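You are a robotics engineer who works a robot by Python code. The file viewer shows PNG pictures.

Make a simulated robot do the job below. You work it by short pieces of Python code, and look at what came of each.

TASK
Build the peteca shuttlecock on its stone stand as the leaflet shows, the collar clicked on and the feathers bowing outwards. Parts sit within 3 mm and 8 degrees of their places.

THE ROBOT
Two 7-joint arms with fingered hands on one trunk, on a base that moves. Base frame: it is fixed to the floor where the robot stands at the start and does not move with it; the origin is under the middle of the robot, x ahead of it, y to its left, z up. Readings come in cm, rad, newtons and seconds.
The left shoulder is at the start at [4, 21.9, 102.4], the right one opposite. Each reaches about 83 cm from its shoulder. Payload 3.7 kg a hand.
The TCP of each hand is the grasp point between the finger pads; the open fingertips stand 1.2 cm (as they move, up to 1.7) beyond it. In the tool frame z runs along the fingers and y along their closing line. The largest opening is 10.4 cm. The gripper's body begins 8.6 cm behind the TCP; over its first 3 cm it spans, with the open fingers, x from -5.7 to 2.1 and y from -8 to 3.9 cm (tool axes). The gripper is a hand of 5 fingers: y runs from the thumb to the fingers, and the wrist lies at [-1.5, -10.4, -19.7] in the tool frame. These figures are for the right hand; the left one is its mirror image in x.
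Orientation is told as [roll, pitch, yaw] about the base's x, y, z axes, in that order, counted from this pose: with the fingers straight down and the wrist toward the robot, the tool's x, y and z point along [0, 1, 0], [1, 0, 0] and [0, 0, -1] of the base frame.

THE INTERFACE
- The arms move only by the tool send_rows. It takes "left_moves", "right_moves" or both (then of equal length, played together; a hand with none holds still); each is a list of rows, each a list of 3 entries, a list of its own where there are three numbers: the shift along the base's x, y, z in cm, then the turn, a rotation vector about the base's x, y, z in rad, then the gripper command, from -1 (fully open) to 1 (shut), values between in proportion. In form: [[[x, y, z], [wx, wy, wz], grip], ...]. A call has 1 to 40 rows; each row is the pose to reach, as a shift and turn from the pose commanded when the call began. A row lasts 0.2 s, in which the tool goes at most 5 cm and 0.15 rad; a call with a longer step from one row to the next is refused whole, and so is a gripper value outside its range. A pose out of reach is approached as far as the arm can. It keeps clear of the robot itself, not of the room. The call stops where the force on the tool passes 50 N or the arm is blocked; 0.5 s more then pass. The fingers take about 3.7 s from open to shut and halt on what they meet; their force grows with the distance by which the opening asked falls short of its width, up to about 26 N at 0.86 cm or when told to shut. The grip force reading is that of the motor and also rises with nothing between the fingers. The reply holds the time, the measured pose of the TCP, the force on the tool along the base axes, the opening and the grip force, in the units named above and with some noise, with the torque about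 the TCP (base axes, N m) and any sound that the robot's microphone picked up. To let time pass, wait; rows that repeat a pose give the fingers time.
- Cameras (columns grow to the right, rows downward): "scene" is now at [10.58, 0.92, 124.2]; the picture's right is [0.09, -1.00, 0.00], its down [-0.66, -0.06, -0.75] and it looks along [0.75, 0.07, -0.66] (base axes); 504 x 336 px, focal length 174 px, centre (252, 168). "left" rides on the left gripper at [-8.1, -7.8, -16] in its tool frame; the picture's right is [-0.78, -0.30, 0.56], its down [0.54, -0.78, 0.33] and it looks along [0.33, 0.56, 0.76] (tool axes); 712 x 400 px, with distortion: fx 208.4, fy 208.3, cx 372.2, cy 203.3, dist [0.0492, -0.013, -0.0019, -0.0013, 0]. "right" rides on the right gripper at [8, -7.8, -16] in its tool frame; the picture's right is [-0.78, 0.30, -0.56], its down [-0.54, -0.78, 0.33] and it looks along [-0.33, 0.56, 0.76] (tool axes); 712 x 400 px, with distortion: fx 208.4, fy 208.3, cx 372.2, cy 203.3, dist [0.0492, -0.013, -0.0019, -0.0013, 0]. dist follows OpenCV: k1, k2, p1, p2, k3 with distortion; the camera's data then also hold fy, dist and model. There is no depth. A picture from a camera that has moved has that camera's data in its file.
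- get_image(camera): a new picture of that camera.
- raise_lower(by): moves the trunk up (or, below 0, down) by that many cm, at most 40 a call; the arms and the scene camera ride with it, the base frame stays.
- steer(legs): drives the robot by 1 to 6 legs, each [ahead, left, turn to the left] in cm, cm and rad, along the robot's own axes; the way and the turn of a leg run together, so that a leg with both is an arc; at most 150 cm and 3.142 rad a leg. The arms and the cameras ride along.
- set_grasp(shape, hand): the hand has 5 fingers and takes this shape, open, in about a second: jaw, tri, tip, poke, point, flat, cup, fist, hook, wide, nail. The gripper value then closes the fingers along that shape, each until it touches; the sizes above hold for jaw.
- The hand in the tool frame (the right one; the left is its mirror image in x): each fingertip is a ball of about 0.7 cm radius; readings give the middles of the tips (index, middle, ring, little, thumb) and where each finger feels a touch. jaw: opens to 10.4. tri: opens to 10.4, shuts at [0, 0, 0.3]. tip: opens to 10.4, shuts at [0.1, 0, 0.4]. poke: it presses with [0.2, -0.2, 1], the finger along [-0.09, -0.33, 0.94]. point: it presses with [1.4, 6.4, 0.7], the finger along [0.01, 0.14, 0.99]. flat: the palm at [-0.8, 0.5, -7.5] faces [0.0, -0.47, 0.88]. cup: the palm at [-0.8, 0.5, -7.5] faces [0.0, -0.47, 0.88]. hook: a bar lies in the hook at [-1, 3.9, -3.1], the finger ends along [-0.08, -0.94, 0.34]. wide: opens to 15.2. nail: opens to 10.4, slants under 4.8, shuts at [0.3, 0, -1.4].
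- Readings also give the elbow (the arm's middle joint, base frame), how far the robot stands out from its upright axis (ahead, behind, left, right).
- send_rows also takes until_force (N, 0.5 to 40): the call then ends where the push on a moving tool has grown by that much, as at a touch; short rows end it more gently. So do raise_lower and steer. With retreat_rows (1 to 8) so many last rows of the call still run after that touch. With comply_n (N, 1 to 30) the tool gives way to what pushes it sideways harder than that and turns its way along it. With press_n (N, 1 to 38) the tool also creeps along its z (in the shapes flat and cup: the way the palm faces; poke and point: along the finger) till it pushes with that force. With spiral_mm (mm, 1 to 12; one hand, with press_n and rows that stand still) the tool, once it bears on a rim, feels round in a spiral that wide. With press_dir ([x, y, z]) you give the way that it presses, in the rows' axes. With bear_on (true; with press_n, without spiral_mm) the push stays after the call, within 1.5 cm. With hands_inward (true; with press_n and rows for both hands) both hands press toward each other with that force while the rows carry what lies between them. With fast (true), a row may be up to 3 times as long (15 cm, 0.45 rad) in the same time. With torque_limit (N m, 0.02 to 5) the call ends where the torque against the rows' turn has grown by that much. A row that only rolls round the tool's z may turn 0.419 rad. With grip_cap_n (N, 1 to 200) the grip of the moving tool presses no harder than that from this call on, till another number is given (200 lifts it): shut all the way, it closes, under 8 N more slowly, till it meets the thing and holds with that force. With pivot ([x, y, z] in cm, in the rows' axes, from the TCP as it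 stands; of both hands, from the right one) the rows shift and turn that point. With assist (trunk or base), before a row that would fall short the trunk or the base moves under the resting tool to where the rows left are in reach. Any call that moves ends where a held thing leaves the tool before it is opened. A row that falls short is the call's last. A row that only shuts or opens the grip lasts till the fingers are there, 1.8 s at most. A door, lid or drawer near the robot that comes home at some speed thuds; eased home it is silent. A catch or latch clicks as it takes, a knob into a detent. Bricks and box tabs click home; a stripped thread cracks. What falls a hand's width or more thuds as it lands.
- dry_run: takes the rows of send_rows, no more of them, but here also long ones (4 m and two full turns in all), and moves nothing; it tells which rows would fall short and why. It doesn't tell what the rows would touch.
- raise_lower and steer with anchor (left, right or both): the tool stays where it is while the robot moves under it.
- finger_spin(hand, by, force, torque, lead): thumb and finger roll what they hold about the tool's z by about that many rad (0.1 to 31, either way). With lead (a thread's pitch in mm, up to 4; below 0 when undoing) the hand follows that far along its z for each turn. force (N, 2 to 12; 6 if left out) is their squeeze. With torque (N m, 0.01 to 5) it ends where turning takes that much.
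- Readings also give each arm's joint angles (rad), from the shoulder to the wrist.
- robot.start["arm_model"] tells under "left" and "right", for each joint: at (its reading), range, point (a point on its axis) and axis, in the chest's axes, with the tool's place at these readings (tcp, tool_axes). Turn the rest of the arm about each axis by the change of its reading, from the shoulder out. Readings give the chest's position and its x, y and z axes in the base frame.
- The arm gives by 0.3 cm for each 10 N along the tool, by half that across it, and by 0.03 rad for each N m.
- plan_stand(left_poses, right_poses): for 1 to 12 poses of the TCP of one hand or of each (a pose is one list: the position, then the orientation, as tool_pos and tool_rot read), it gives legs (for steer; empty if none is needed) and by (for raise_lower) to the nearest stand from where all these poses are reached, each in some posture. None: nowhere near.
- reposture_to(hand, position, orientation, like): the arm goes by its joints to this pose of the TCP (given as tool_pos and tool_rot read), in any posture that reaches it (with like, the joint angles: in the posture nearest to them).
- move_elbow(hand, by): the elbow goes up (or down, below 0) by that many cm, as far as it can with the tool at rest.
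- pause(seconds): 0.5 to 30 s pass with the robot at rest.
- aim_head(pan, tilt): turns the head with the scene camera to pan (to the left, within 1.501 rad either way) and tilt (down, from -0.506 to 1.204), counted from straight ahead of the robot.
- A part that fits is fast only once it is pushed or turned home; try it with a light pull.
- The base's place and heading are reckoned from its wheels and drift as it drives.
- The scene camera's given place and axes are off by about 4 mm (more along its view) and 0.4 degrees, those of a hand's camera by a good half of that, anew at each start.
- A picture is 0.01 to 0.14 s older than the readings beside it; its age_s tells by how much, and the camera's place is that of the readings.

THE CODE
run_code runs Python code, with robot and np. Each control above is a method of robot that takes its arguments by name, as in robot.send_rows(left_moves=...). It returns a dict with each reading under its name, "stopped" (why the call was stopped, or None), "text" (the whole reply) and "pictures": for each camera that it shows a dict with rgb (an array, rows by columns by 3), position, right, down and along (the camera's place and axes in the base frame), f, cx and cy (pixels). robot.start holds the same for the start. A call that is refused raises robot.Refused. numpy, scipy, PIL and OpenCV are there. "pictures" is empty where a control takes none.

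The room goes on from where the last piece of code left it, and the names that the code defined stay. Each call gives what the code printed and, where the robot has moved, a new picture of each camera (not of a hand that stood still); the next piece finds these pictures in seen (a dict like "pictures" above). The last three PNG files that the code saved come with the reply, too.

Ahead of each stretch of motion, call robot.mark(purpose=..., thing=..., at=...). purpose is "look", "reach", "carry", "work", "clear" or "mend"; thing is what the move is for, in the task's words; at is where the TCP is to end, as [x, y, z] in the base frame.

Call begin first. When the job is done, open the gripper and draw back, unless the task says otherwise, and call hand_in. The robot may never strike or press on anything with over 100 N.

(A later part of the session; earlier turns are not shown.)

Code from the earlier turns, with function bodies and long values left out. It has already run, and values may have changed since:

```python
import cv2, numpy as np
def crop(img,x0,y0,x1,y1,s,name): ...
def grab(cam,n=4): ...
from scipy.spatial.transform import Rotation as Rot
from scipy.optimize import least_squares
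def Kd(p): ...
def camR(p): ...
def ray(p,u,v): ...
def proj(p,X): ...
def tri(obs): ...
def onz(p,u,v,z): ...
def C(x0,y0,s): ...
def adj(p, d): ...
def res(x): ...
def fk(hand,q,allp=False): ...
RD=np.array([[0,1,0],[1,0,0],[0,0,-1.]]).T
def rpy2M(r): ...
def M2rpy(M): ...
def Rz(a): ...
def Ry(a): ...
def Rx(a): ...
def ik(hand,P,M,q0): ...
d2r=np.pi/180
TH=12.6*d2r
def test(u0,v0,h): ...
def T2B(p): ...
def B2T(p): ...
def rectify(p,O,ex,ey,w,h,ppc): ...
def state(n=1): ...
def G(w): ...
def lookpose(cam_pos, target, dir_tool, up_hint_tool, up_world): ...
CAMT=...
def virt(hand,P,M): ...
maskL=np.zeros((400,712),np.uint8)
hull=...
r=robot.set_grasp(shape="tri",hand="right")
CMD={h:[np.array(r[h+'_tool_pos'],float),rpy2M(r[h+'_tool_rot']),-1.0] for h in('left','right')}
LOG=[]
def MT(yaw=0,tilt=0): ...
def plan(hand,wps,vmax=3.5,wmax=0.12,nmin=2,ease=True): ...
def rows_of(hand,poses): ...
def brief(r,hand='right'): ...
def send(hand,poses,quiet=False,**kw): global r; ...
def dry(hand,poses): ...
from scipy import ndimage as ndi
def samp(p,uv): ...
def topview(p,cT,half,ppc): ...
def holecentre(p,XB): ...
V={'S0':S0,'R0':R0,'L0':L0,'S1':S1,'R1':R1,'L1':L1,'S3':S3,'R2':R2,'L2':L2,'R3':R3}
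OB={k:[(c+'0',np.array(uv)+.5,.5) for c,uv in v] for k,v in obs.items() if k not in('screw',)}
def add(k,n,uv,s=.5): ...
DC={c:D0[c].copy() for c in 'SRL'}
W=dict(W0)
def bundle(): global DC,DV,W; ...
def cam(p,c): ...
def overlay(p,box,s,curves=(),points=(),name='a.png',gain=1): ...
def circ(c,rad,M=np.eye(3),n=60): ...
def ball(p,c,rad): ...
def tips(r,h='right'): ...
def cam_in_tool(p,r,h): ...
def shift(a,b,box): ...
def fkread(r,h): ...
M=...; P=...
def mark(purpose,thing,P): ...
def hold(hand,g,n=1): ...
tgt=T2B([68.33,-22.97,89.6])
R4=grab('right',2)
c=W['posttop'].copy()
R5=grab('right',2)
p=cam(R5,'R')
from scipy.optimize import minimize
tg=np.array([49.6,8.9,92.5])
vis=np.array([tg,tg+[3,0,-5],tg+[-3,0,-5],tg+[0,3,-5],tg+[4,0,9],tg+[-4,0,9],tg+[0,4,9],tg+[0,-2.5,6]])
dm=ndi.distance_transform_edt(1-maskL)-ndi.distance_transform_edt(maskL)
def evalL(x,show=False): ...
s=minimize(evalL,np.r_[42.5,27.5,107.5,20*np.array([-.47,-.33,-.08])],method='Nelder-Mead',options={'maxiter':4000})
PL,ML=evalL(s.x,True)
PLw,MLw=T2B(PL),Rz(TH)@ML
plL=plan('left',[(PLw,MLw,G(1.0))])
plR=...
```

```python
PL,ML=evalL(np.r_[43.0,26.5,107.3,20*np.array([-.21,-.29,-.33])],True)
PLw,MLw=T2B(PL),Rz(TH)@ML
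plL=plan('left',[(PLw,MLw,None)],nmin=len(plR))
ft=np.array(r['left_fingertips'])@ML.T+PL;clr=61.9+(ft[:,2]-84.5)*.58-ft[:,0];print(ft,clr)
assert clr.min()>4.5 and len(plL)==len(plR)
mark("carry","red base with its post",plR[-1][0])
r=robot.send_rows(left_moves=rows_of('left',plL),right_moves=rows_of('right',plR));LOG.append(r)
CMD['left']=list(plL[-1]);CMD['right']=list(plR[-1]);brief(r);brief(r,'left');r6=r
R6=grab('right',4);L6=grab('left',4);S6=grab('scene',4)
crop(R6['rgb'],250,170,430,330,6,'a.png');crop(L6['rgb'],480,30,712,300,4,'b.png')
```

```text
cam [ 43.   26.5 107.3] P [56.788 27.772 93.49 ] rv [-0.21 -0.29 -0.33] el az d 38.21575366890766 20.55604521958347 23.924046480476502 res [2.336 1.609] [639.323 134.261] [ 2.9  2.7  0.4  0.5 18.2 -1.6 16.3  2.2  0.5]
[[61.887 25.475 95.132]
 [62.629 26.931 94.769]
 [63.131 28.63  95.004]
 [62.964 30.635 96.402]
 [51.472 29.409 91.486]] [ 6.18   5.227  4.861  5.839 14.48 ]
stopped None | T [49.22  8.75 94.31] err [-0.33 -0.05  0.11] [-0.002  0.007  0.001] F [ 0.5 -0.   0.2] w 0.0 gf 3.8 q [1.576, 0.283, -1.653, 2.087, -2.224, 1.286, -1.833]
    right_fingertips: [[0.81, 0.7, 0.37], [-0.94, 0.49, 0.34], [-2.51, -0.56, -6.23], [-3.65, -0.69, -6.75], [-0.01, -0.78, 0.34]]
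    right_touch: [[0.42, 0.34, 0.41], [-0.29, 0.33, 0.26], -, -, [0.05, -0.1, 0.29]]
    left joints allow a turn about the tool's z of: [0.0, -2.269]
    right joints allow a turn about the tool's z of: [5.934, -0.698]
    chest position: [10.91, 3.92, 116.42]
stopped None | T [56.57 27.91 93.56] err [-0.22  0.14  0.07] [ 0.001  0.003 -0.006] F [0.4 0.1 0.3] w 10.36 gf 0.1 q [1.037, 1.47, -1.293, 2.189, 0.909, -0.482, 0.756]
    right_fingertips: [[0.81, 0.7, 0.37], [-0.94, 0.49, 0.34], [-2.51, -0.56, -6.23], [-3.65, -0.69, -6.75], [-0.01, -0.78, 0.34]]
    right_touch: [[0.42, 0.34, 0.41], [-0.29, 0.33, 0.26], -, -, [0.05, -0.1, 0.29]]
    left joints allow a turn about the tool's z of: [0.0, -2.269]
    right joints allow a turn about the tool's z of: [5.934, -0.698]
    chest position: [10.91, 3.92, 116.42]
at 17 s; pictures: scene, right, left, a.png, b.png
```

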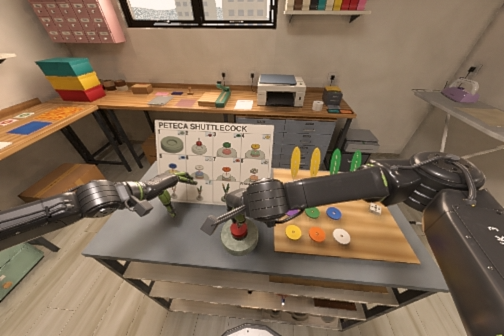

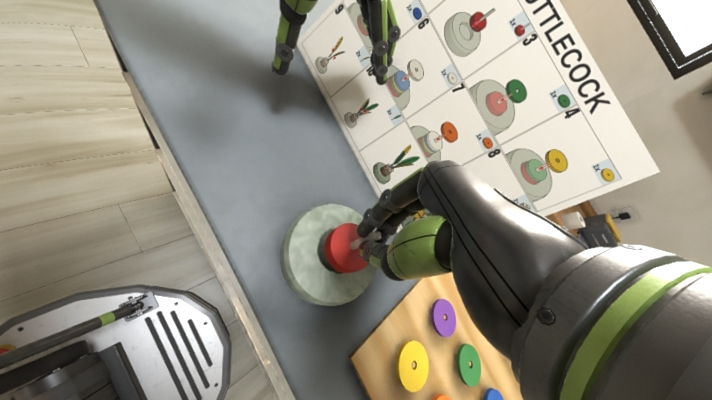

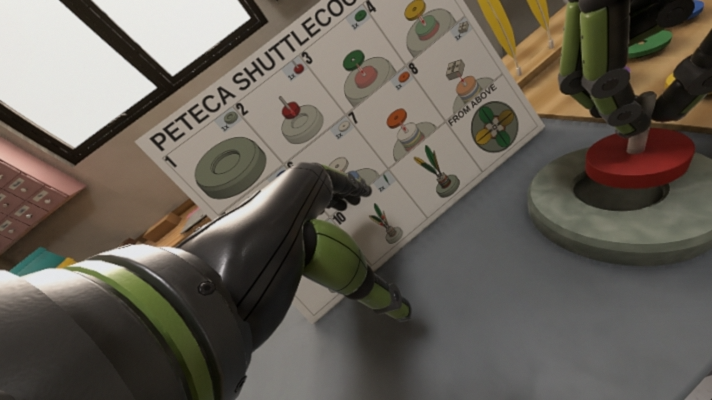

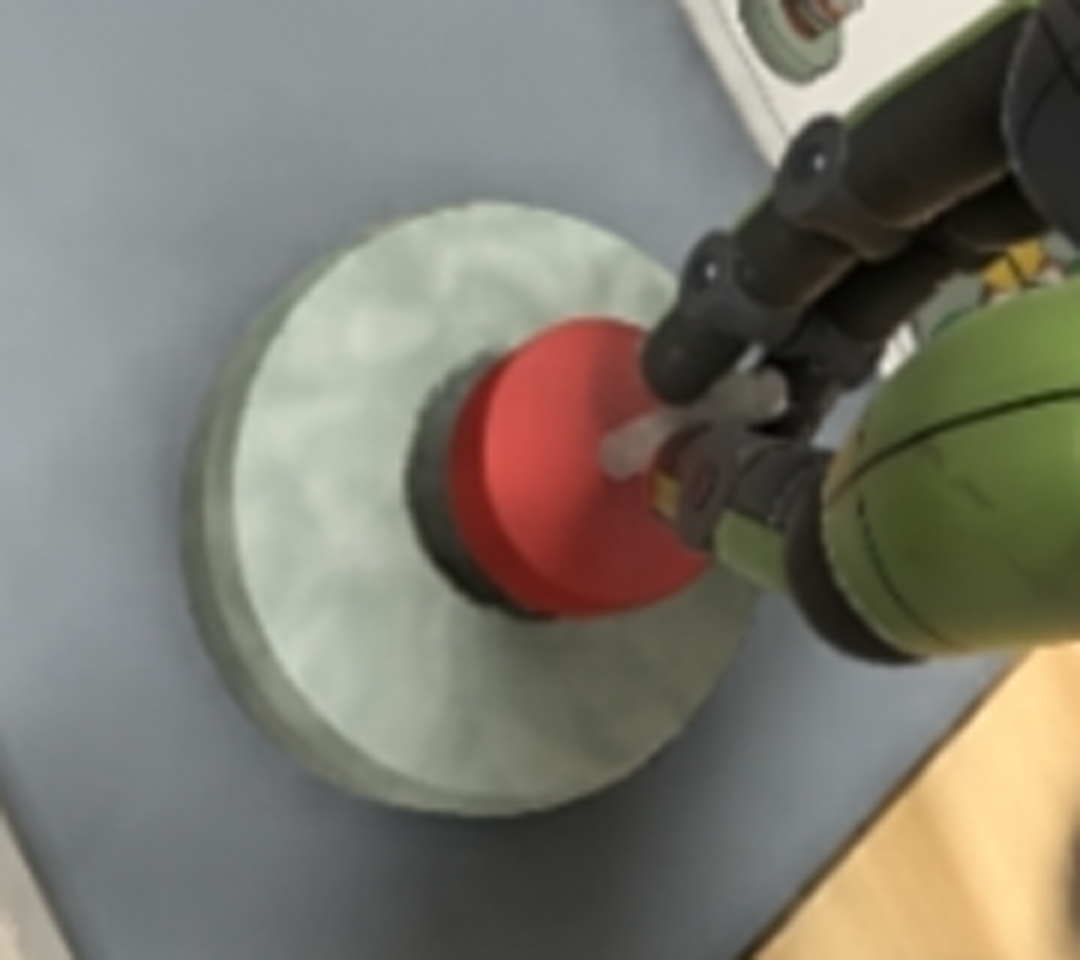

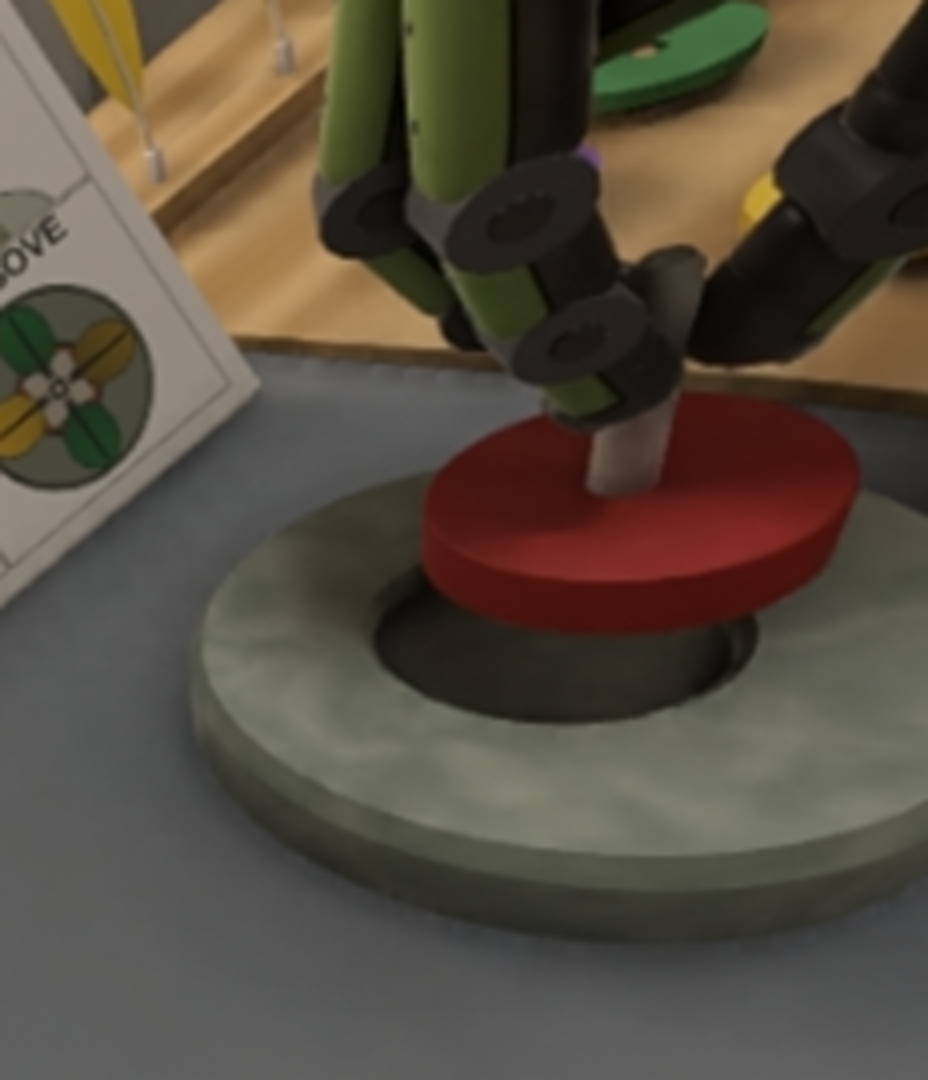

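```python
V.update({'R4':R4,'R6':R6,'L6':L6,'S6':S6})
for k,ns in {'purple':['R4','R6'],'green':['R4','R6'],'blue':['R4','S6'],'yellow':['R6','S6'],'orange':['S6'],'white':['S6']}.items():
    for n in ns: OB[k].append((n,holecentre(cam(V[n],n[0]),W[k]),.25))
for k in('benchcorner','stand','above','l_or','l_ye'): OB.pop(k,None)
ex=T2B([0,-1,0]);dn=W['leafBR']-W['leafTR'];dn-=ex*(dn@ex);dn/=np.linalg.norm(dn);O=W['leafTR']-43*ex
def gray(im): return cv2.cvtColor(im,cv2.COLOR_RGB2GRAY).astype(np.float32)
lp=[(6.7,8.4),(16.9,8.4),(27,8.4),(37.1,8.4),(6.7,17.6),(16.9,17.6),(27,17.6),(37.1,17.6),(6.7,26),(16.9,26),(27,25.5),(37.1,25.5),(5,2),(15,2),(24,2),(32,2),(11.5,12.3),(21.5,12.3),(31.7,12.3),(11.5,21.3)]
for i,(a,b) in enumerate(lp):
    c0=O+a*ex+b*dn;hw=2.0;ppc=16;res_={}
    for refn in('L6','R6','L1'):
        ref=cv2.GaussianBlur(rectify(cam(V[refn],refn[0]),c0-hw*(ex+dn),ex,dn,2*hw,2*hw,ppc).astype(np.float32),(0,0),2.2);o=[]
        if ref.min()<3: continue
        for n,pv in V.items():
            q=cam(pv,n[0]);big=cv2.GaussianBlur(rectify(q,c0-(hw+.75)*(ex+dn),ex,dn,2*hw+1.5,2*hw+1.5,ppc).astype(np.float32),(0,0),2.0)
            uv=proj(q,[c0+2.2*(s1*ex+s2*dn) for s1 in(-1,1) for s2 in(-1,1)])
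            if uv.min()<1 or uv[:,0].max()>q['rgb'].shape[1]-1 or uv[:,1].max()>q['rgb'].shape[0]-1 or n in('R3','R4'): continue
            m=cv2.matchTemplate(big,ref,cv2.TM_CCOEFF_NORMED);y,x=np.unravel_index(m.argmax(),m.shape)
            if m.max()<.93 or not(0<x<m.shape[1]-1 and 0<y<m.shape[0]-1): continue
            sx=.5*(m[y,x-1]-m[y,x+1])/(m[y,x-1]-2*m[y,x]+m[y,x+1]);sy=.5*(m[y-1,x]-m[y+1,x])/(m[y-1,x]-2*m[y,x]+m[y+1,x])
            o.append((n,proj(q,c0+ex*((x+sx)/ppc-.75)+dn*((y+sy)/ppc-.75))[0],.15))
        res_[refn]=o
    o=max(res_.values(),key=len) if res_ else []
    if len(o)>2: OB['lf%d'%i]=o;W['lf%d'%i]=c0
    print(i,[x[0] for x in o])
bundle()
```

```text
0 ['S0', 'S1', 'S3', 'L6', 'S6']
1 ['S0', 'S1', 'L1', 'S3', 'L2', 'L6', 'S6']
2 ['S0', 'L0', 'S1', 'R1', 'L1', 'S3', 'R2', 'L2', 'R6', 'L6', 'S6']
3 ['S0', 'L0', 'S1', 'R1', 'L1', 'S3', 'R2', 'L2', 'R6', 'S6']
4 ['S0', 'S1', 'L1', 'S3', 'L2', 'S6']
5 ['S0', 'L0', 'S1', 'R1', 'L1', 'S3', 'R2', 'L2', 'R6', 'S6']
6 ['S0', 'R0', 'L0', 'S1', 'R1', 'L1', 'S3', 'R2', 'L2', 'R6', 'L6', 'S6']
7 ['S0', 'R0', 'L0', 'S1', 'R1', 'L1', 'S3', 'R2', 'L2', 'L6', 'S6']
8 ['S0', 'S1', 'R1', 'L1', 'S3', 'R2', 'L2']
9 ['S0', 'R0', 'L0', 'S1', 'R1', 'L1', 'S3', 'R2', 'L2']
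10 ['S0', 'R0', 'L0', 'S1', 'R1', 'L1', 'S3', 'R2', 'L2', 'R6', 'L6']
11 ['S0', 'R0', 'L0', 'S1', 'R1', 'L1', 'S3', 'R2', 'L2', 'L6']
12 ['S0', 'S1', 'L6', 'S6']
13 ['S0', 'S1', 'L1', 'L2', 'L6']
14 ['S0', 'L0', 'S1', 'L1', 'L2', 'R6', 'L6']
15 ['S0', 'L0', 'S1', 'R1', 'L1', 'R2', 'L2', 'R6']
16 ['S0', 'S1', 'L1', 'S3', 'L2', 'S6']
17 ['S0', 'S1', 'R1', 'L1', 'S3', 'R2', 'L2', 'R6', 'L6', 'S6']
18 ['S0', 'L0', 'S1', 'R1', 'L1', 'S3', 'R2', 'L2', 'R6', 'L6', 'S6']
19 ['S0', 'L0', 'S1', 'R1', 'L1', 'S3', 'R2', 'L2']
{'S': array([ 0.1385, -0.2952, -0.0376,  0.0073, -0.0018, -0.0011]), 'R': array([-0.1664,  0.1653,  0.1553,  0.0008,  0.003 ,  0.0013]), 'L': array([-0.0297,  0.0063, -0.2175, -0.0044, -0.0019, -0.0027])} 
sd [[0.0941 0.1428 0.0991 0.0018 0.0015 0.0013]
 [0.0779 0.0924 0.1037 0.0011 0.0013 0.0013]
 [0.108  0.0945 0.095  0.0017 0.0013 0.0013]] odo [-0.1476  0.0074 -0.0019] rms 0.47079357032779456
purple [60.67 -8.17 86.27] [0.07 0.09 0.12]
green [ 60.7  -15.7   86.21] [0.08 0.08 0.12]
blue [ 60.97 -23.22  86.14] [0.08 0.09 0.13]
yellow [52.2  -8.29 86.26] [0.08 0.08 0.14]
orange [ 52.29 -15.8   86.25] [0.09 0.09 0.16]
white [ 52.36 -23.41  86.19] [0.1  0.1  0.15]
postbase [ 68.21 -22.83  86.29] [0.26 0.18 0.29]
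posttop [ 68.14 -22.79  90.92] [0.13 0.11 0.2 ]
y1foot [72.71 -9.53 86.38] [0.12 0.11 0.19]
y2foot [ 72.89 -17.07  86.31] [0.15 0.1  0.2 ]
g2foot [ 73.   -32.08  86.31] [0.3  0.21 0.28]
y1tip [ 78.15  -9.36 101.66] [0.28 0.11 0.2 ]
y2tip [ 78.32 -16.82 101.52] [0.21 0.1  0.15]
boardFL [46.21 -2.4  84.79] [0.1  0.1  0.25]
leafBR [61.78  0.08 84.62] [0.08 0.1  0.14]
leafTR [ 76.79   0.03 110.62] [0.41 0.13 0.24]
g1tip [ 78.98 -24.48 101.24] [0.66 0.18 0.32]
g2tip [ 79.08 -32.   101.19] [0.38 0.21 0.2 ]
collar [ 64.35 -38.51  86.6 ] [0.14 0.18 0.21]
boardBL [84.26 -1.86 84.75] [0.27 0.22 0.32]
roll [179.23 -40.    82.63] [3.07 0.27 0.85]
lf0 [ 72.08  36.11 103.3 ] [0.11 0.12 0.12]
lf1 [ 72.14  26.08 103.26] [0.09 0.1  0.12]
lf2 [ 72.22  16.11 103.25] [0.08 0.09 0.12]
lf3 [ 72.41   5.93 103.37] [0.08 0.09 0.12]
lf4 [67.74 35.95 95.9 ] [0.09 0.11 0.13]
lf5 [67.65 25.89 95.52] [0.08 0.1  0.12]
lf6 [67.68 16.1  95.42] [0.08 0.09 0.12]
lf7 [67.76  6.1  95.38] [0.08 0.09 0.12]
lf8 [63.6  35.94 88.76] [0.09 0.11 0.13]
lf9 [63.66 25.91 88.64] [0.08 0.1  0.13]
lf10 [63.78 16.1  88.67] [0.08 0.09 0.12]
lf11 [64.    5.93 88.89] [0.08 0.09 0.12]
lf12 [ 75.19  37.76 108.74] [0.12 0.12 0.12]
lf13 [ 75.3   27.95 108.73] [0.09 0.11 0.12]
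lf14 [ 75.38  19.07 108.72] [0.08 0.1  0.12]
lf15 [ 75.55  11.01 108.88] [0.08 0.09 0.12]
lf16 [ 70.4   31.23 100.38] [0.09 0.11 0.13]
lf17 [ 70.46  21.38 100.3 ] [0.08 0.1  0.12]
lf18 [70.35 11.47 99.92] [0.08 0.09 0.12]
lf19 [65.96 31.24 92.7 ] [0.09 0.11 0.13]
at 17 s; pictures: none, as the robot has not moved
```

```python
def arc(c,rad,M,a0,a1,n=40):
    a=np.linspace(a0,a1,n)*d2r;return np.array(c)+rad*(np.cos(a)[:,None]*M[:,0]+np.sin(a)[:,None]*M[:,1])
def find_edges(p,X,rng_,minG=3):
    uv=proj(p,X);t=np.gradient(uv,axis=0);n=np.stack([t[:,1],-t[:,0]],1);n/=np.linalg.norm(n,axis=1)[:,None]+1e-9
    s=np.arange(-rng_-1,rng_+1.01,.125);v=samp(p,uv[:,None]+s[None,:,None]*n[:,None])
    g=np.linalg.norm(ndi.gaussian_filter1d(v,4.5,axis=1,order=1,mode='nearest'),axis=2)*8
    ins=np.abs(s)<=rng_;gi=np.where(ins,g,-1);i=gi.argmax(1);ok=(np.abs(s[i])<rng_-.1)&(gi.max(1)>minG)
    return uv+s[i][:,None]*n,n,ok
def edgefit(model,x0,prior=None,ranges=(4,2.5,1.5,1.2),sg=.25):
    x=np.array(x0,float);x0=x.copy()
    for rg in ranges:
        E=[find_edges(p,X,rg) for p,X in model(x)]
        def f(x):
            o=[(((proj(p,X)-e)*n).sum(1))[ok]/sg for (p,X),(e,n,ok) in zip(model(x),E)]
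            if prior is not None: o.append((x-x0)/prior)
            return np.concatenate(o)
        s=least_squares(f,x,loss='cauchy');x=s.x
    sd=np.sqrt(np.diag(np.linalg.pinv(s.jac.T@s.jac)))
    return x,sd,float(np.median(np.abs(s.fun))*sg),len(s.fun)
RT=Rz(TH)
def tiltM(a,b): return RT@Rot.from_rotvec([a,b,0]).as_matrix()
def azim(p,cT): d=B2T(p['position'])-cT;return np.arctan2(d[1],d[0])/d2r
pR=adj(R6,DC['R']+DV['R6']);pL=adj(L6,DC['L']+DV['L6'])
far=[adj(V[n],DC[n[0]]+DV[n]) for n in('R1','L1','S1')]
def standm(x):
    c=T2B(x[:3]);o=[];aL=azim(pL,x[:3]);aR=azim(pR,x[:3])
    o+=[(pL,arc(c,x[3],RT,aL-110,aL+85)),(pL,arc(c,x[4],RT,aL-130,aL+30)),(pR,arc(c,x[3],RT,aR-75,aR+75)),(pR,arc(c,x[4],RT,aR-110,aR+70))]
    for p in far: o+=[(p,arc(c,x[4],RT,0,350))]
    return o
xs,sd,m,n=edgefit(standm,[49.55,8.9,87.4,2.7,5.7],ranges=(5,3,2,1.2));print('stand',xs,sd,m,n)
def redm(x):
    c=T2B(x[:3]);M=tiltM(x[3],x[4]);aL=azim(pL,x[:3]);aR=azim(pR,x[:3])
    return [(pL,arc(c,x[5],M,aL-130,aL+150,60)),(pL,arc(c-x[6]*M[:,2],x[7],M,aL-75,aL+75)),(pR,arc(c,x[5],M,aR-100,aR+70)),(pR,arc(c-x[6]*M[:,2],x[7],M,aR-70,aR+70))]
xr,sd,m,n=edgefit(redm,[49.4,9,90.9,0,0,2.5,1.2,2.5],ranges=(5,3,2,1.2));print('red',xr,sd,m,n)
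def show(models,views,boxes,s=(6,5),names=('a.png','b.png'),gains=(1,1.6)):
    for p,b,sc,nm,g in zip(views,boxes,s,names,gains): overlay(p,b,sc,[X for q,X in models if q is p],name=nm,gain=g)
show(standm(xs)+redm(xr),(pR,pL),((270,190,410,320),(515,80,712,270)))
```

```text
stand [49.725  8.87  87.216  2.704  5.699] [0.005 0.005 0.011 0.006 0.004] 0.08563532105774146 278
red [49.256  8.786 91.148 -0.027  0.054  2.485  1.351  2.496] [0.005 0.009 0.012 0.004 0.004 0.006 0.015 0.008] 0.11117303852975952 179
at 17 s; pictures: a.png, b.png
```

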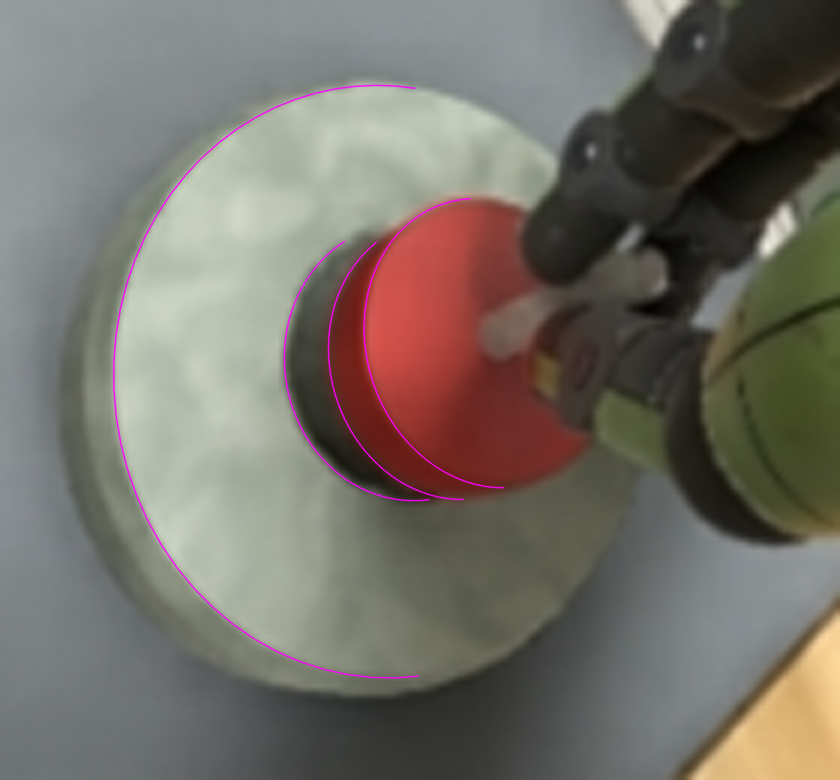

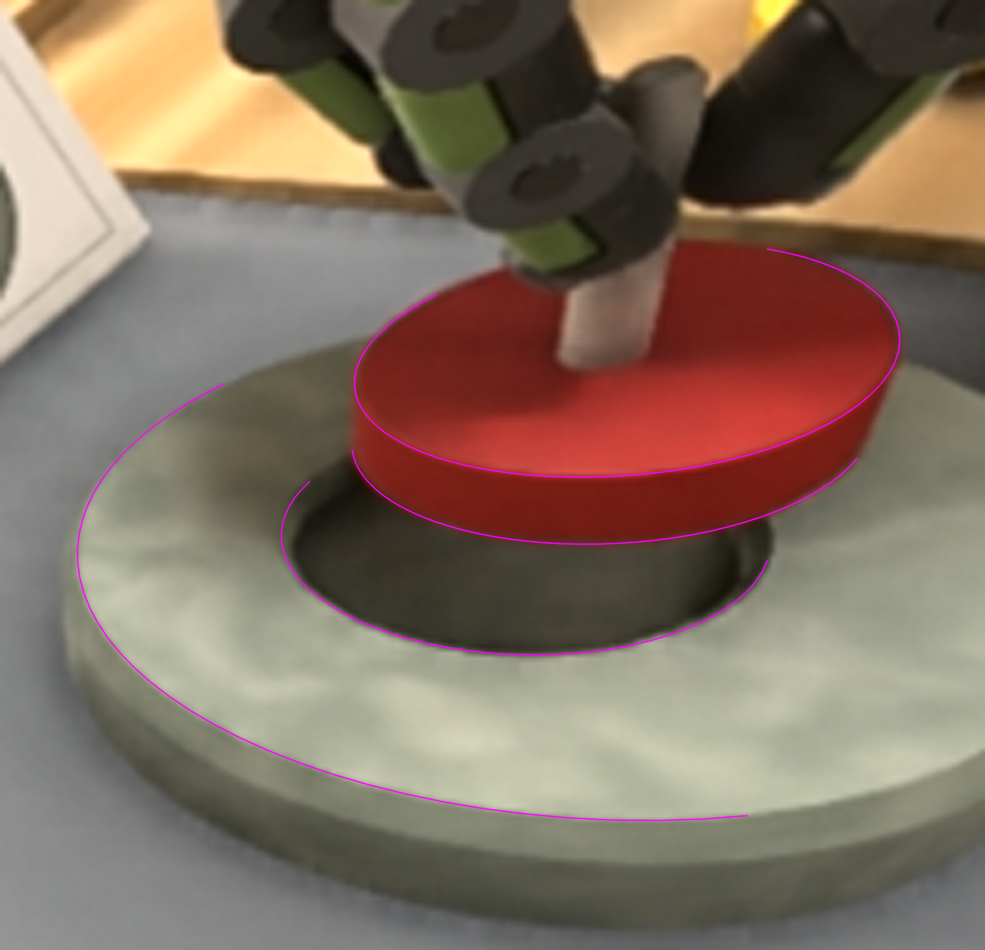

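```python
def floorm(x):
    c=T2B([xs[0],xs[1],x[0]]);aL=azim(pL,xs[:3])
    return [(pL,arc(c,xs[3],RT,aL+88,aL+112,15))]
xf,sd,m,n=edgefit(floorm,[86.6],ranges=(4,3,2));print('floor',xf,sd,m,n)
def align(part_pt_T,dRvec_T,target_T,tcp_T):
    """command pose that turns the held part by dRvec and brings part_pt to target (all measured in one frame)"""
    dR=Rot.from_rotvec(dRvec_T).as_matrix();new=np.array(target_T)-dR@(np.array(part_pt_T)-tcp_T)
    return CMD['right'][0]+T2B(new-tcp_T),RT@dR@RT.T@CMD['right'][1]
bot=xr[:3]-xr[6]*B2T(tiltM(xr[3],xr[4])[:,2])
assert 86.2<xf[0]<86.95
P,M=align(bot,[-xr[3],-xr[4],0],[xs[0],xs[1],xf[0]-0.03],B2T(r['right_tool_pos']))
print(B2T(P-CMD['right'][0]))
mark("carry","red base with its post",P)
send('right',plan('right',[(P+[0,0,1.5],M,None),(P,M,None)],vmax=.5),until_force=4)
R7=grab('right',3);L7=grab('left',3)
crop(R7['rgb'],250,170,430,330,6,'a.png');crop(L7['rgb']*1.5,480,30,712,300,4,'b.png')
```

```text
floor [87.273] [0.021] 0.22108592925920026 11
Traceback (most recent call last):
  File "code25", line 11, in <module>
    assert 86.2<xf[0]<86.95
           ^^^^^^^^^^^^^^^^
AssertionError
at 17 s; pictures: none, as the robot has not moved
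```

```python
aL=azim(pL,xs[:3])
overlay(pL,(565,165,680,220),12,[arc(T2B([xs[0],xs[1],xs[2]-d]),xs[3],RT,aL+98,aL+106) for d in(0,.4,.6,.8)]+[arc(T2B([xs[0],xs[1],xs[2]-d]),xs[3],RT,aL-130,aL-122) for d in(0,.4,.6,.8)],gain=2.5)
p=far[1];a=azim(p,xs[:3])
overlay(p,(575,210,655,265),14,[arc(T2B([xs[0],xs[1],xs[2]-d]),xs[3],RT,a+170,a+190) for d in(0,.4,.8)],gain=1.5,name='b.png');
```

```text
at 17 s; pictures: a.png, b.png
```

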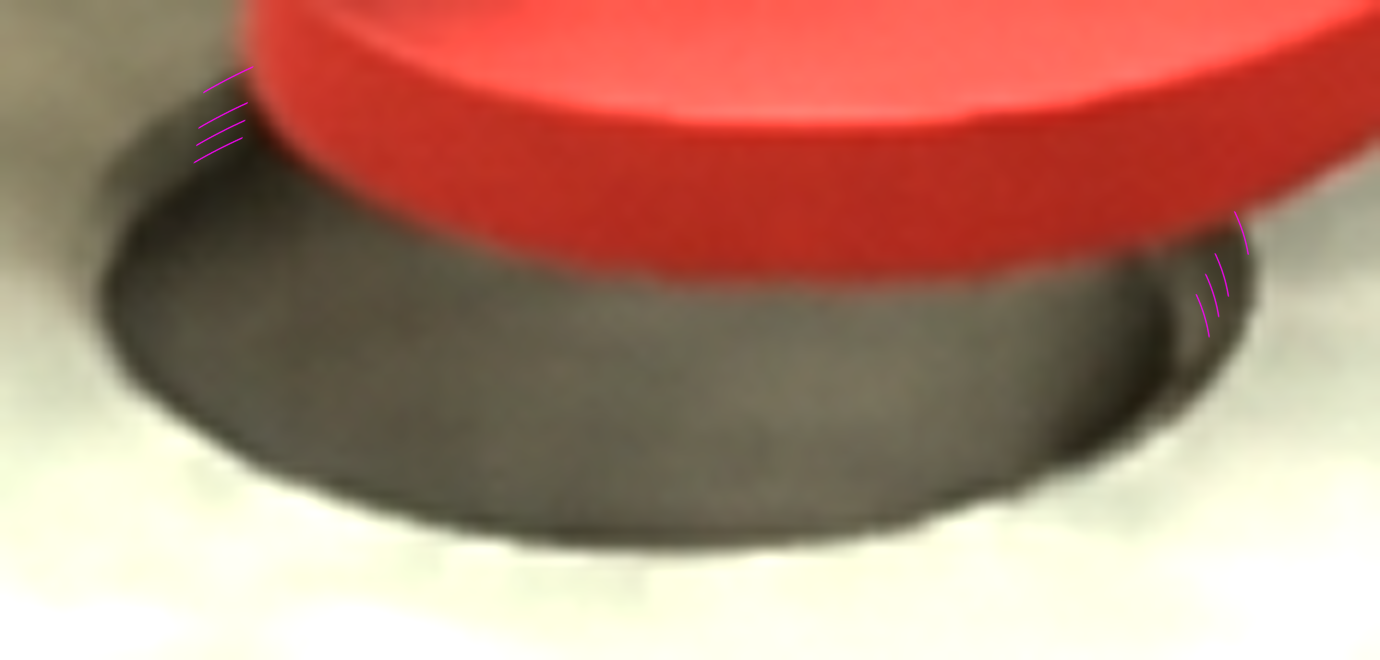

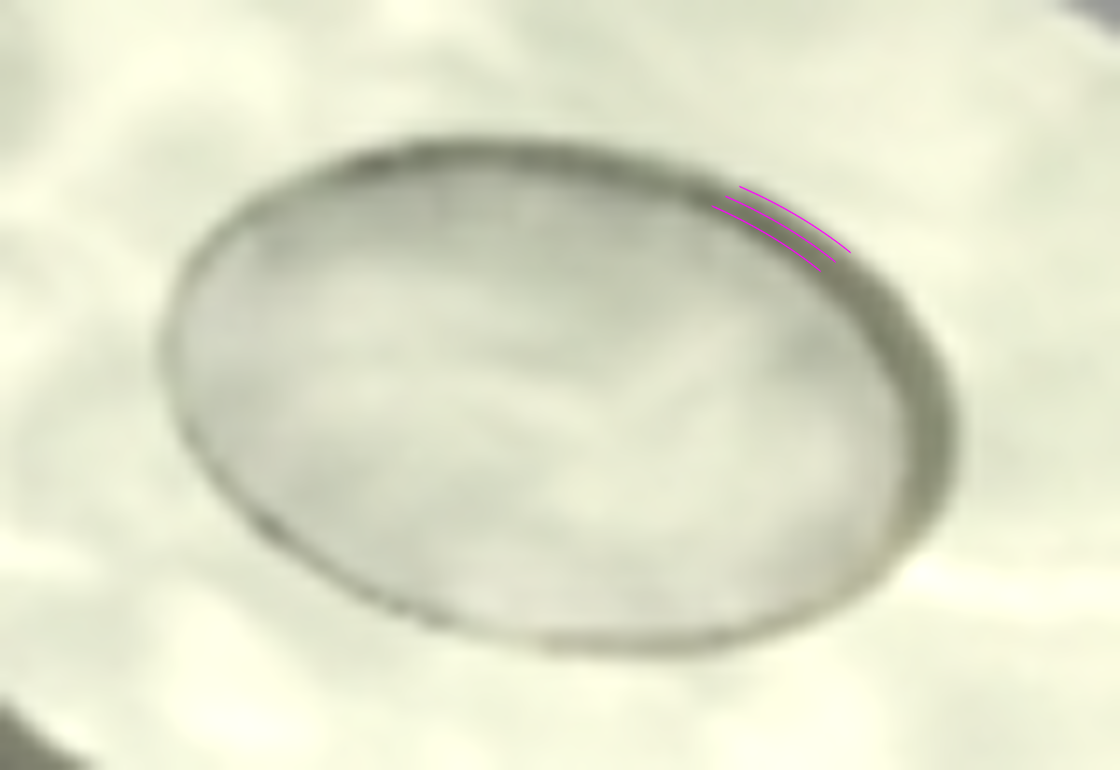

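```python
P,M=align(bot,[-xr[3],-xr[4],0],[xs[0],xs[1],86.58],B2T(r['right_tool_pos']))
print(B2T(P-CMD['right'][0]))
mark("carry","red base with its post",P)
send('right',plan('right',[(P+[0,0,1.5],M,None),(P,M,None)],vmax=.45),until_force=4);r7=r
R7=grab('right',3);L7=grab('left',3)
crop(R7['rgb'],250,170,430,330,6,'a.png');crop(L7['rgb']*1.5,480,30,712,300,4,'b.png')
```

```text
[ 0.298 -0.002 -3.225]
stopped None | T [49.55  8.8  91.23] err [-0.29  0.    0.26] [0.    0.006 0.001] F [0.6 0.6 1.1] w 0.0 gf 3.2 q [1.504, 0.291, -1.724, 2.105, -2.409, 1.258, -1.773]
    right_fingertips: [[0.81, 0.7, 0.37], [-0.94, 0.49, 0.34], [-2.51, -0.56, -6.23], [-3.65, -0.69, -6.75], [-0.01, -0.78, 0.34]]
    right_touch: [[0.46, 0.42, 0.4], [-0.31, 0.29, 0.29], -, -, [-0.02, -0.1, 0.27]]
    right joints allow a turn about the tool's z of: [5.236, -0.698]
    chest position: [10.91, 3.91, 116.42]
at 19 s; pictures: scene, right, a.png, b.png
```

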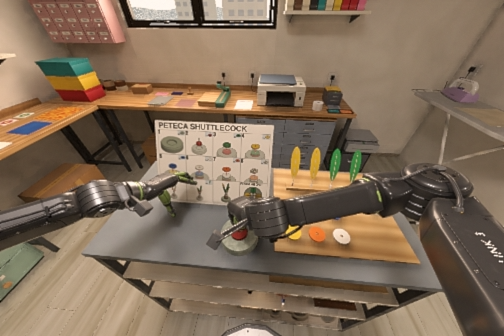

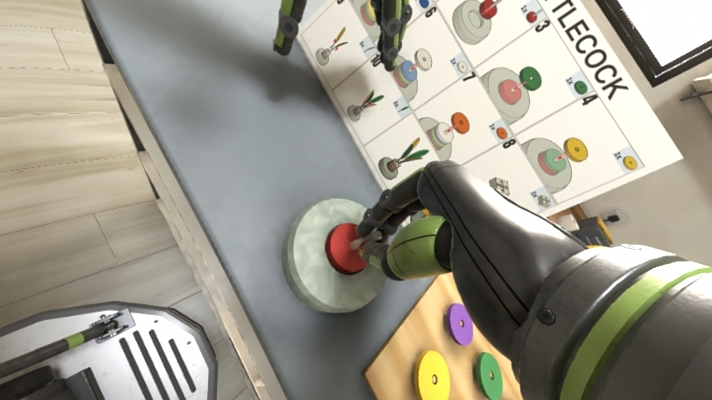

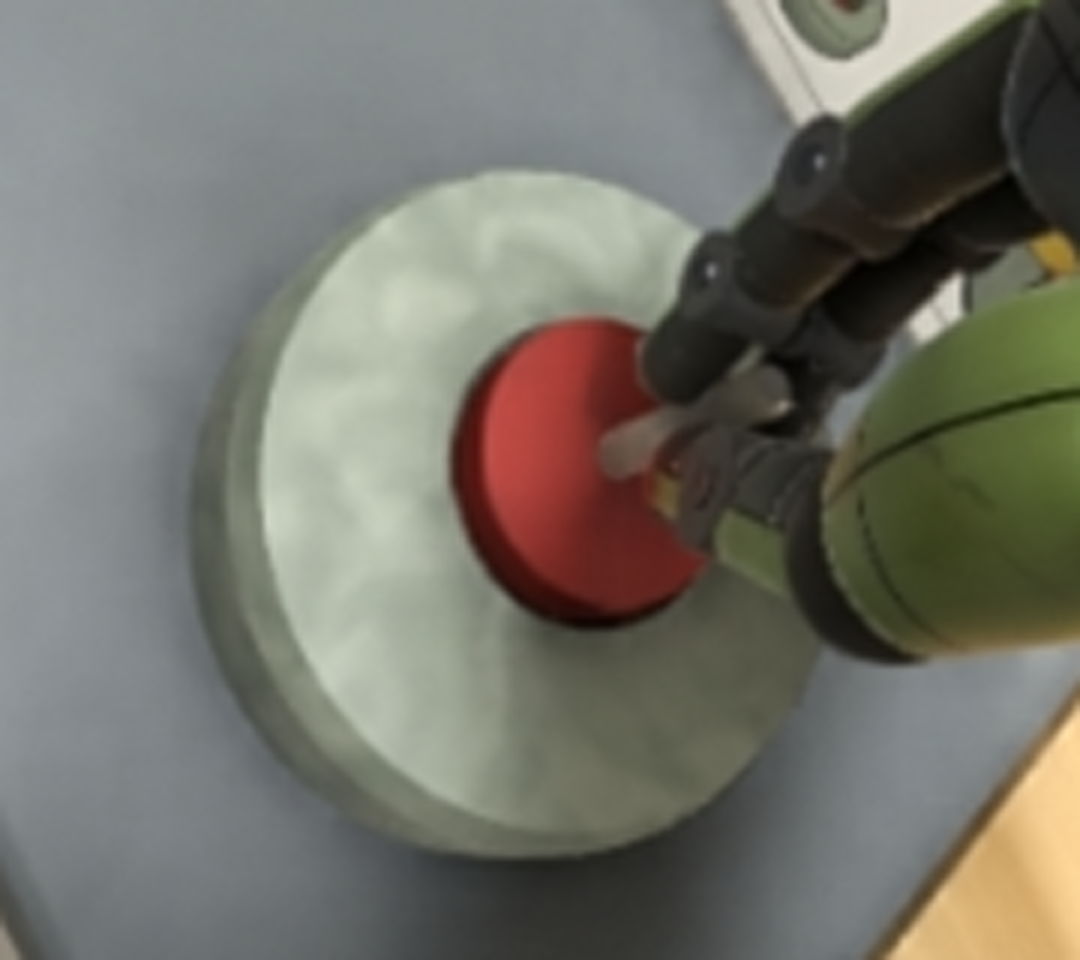

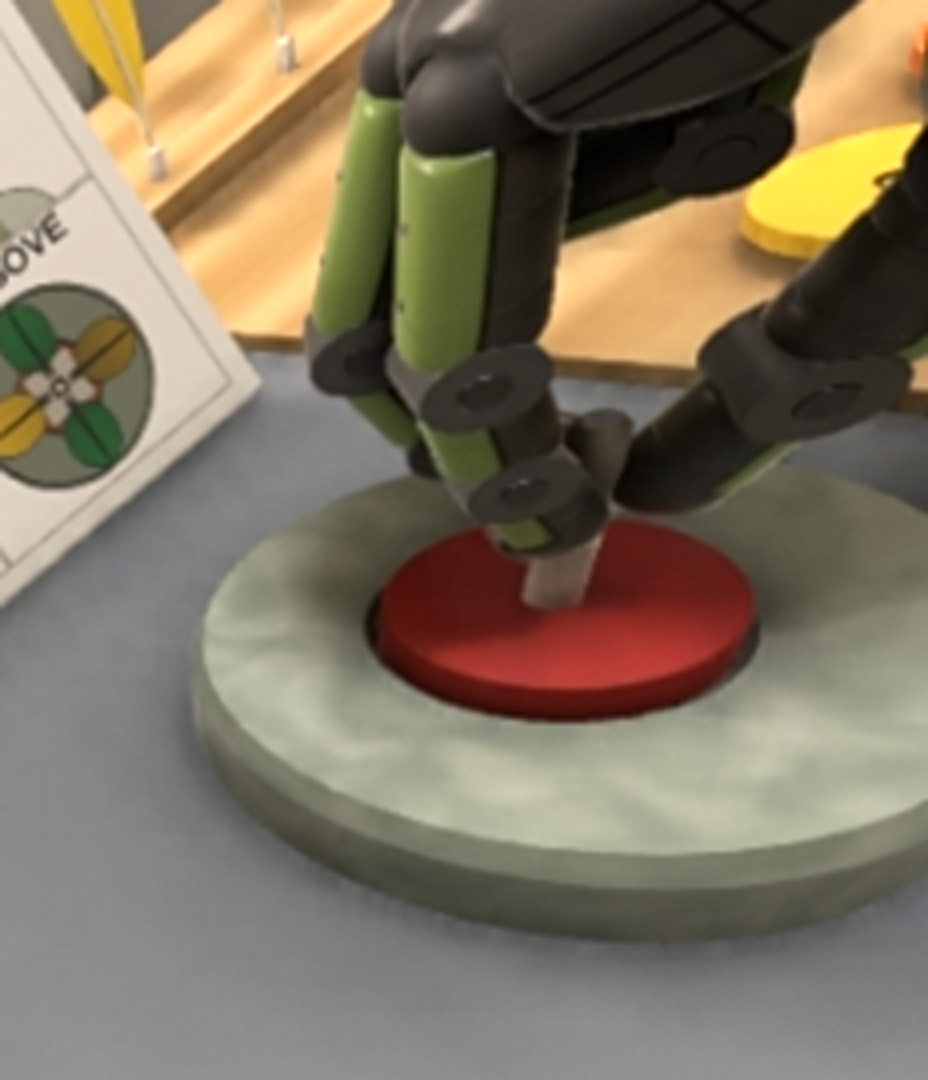

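```python
BIAS=np.array([-0.22,0,0.1])   # reading minus command, table axes
def goT(pT): return T2B(np.array(pT,float)-BIAS)
P0=CMD['right'][0]
mark("clear","red base with its post",P0+[0,0,4])
send('right',hold('right',G(2.4),1),quiet=True)
g=B2T(W['green']);hov=goT([g[0]-.06,g[1],88.6])
pl=plan('right',[(P0+[0,0,3.6],None,G(4)),(T2B([56,-6,95.5]),MT(26),G(6.0)),(hov+[0,0,2],MT(20),G(6.4)),(hov,None,None)],vmax=3)
mark("reach","green disc",hov)
send('right',pl);r8=r
R8=grab('right',3);L8=grab('left',6);S8=grab('scene',3)
p=cam(R8,'R')
overlay(p,(290,160,440,320),6,[ball(p,t,.6) for t in tips(r)[[0,1,4]]]+[circ(W['green'],2.5)],[W['green']]);crop(L8['rgb']*1.5,560,80,700,230,7,'b.png')
```

```text
stopped None | T [ 60.77 -16.02  88.76] err [-0.09 -0.32  0.26] [ 0.001  0.004 -0.001] F [ 0.3  0.2 -0.2] w 6.27 gf 0.1 q [1.484, 0.942, -1.731, 1.984, -2.224, 0.929, -2.213]
    right_fingertips: [[0.9, 3.81, 0.4], [-0.9, 3.82, 0.34], [-2.47, -0.67, -5.48], [-3.61, -0.82, -6.22], [-0.02, -3.95, 0.31]]
    right joints allow a turn about the tool's z of: [5.585, -0.349]
    chest position: [11.0, 3.82, 116.45]
at 24 s; pictures: scene, right, a.png, b.png
```

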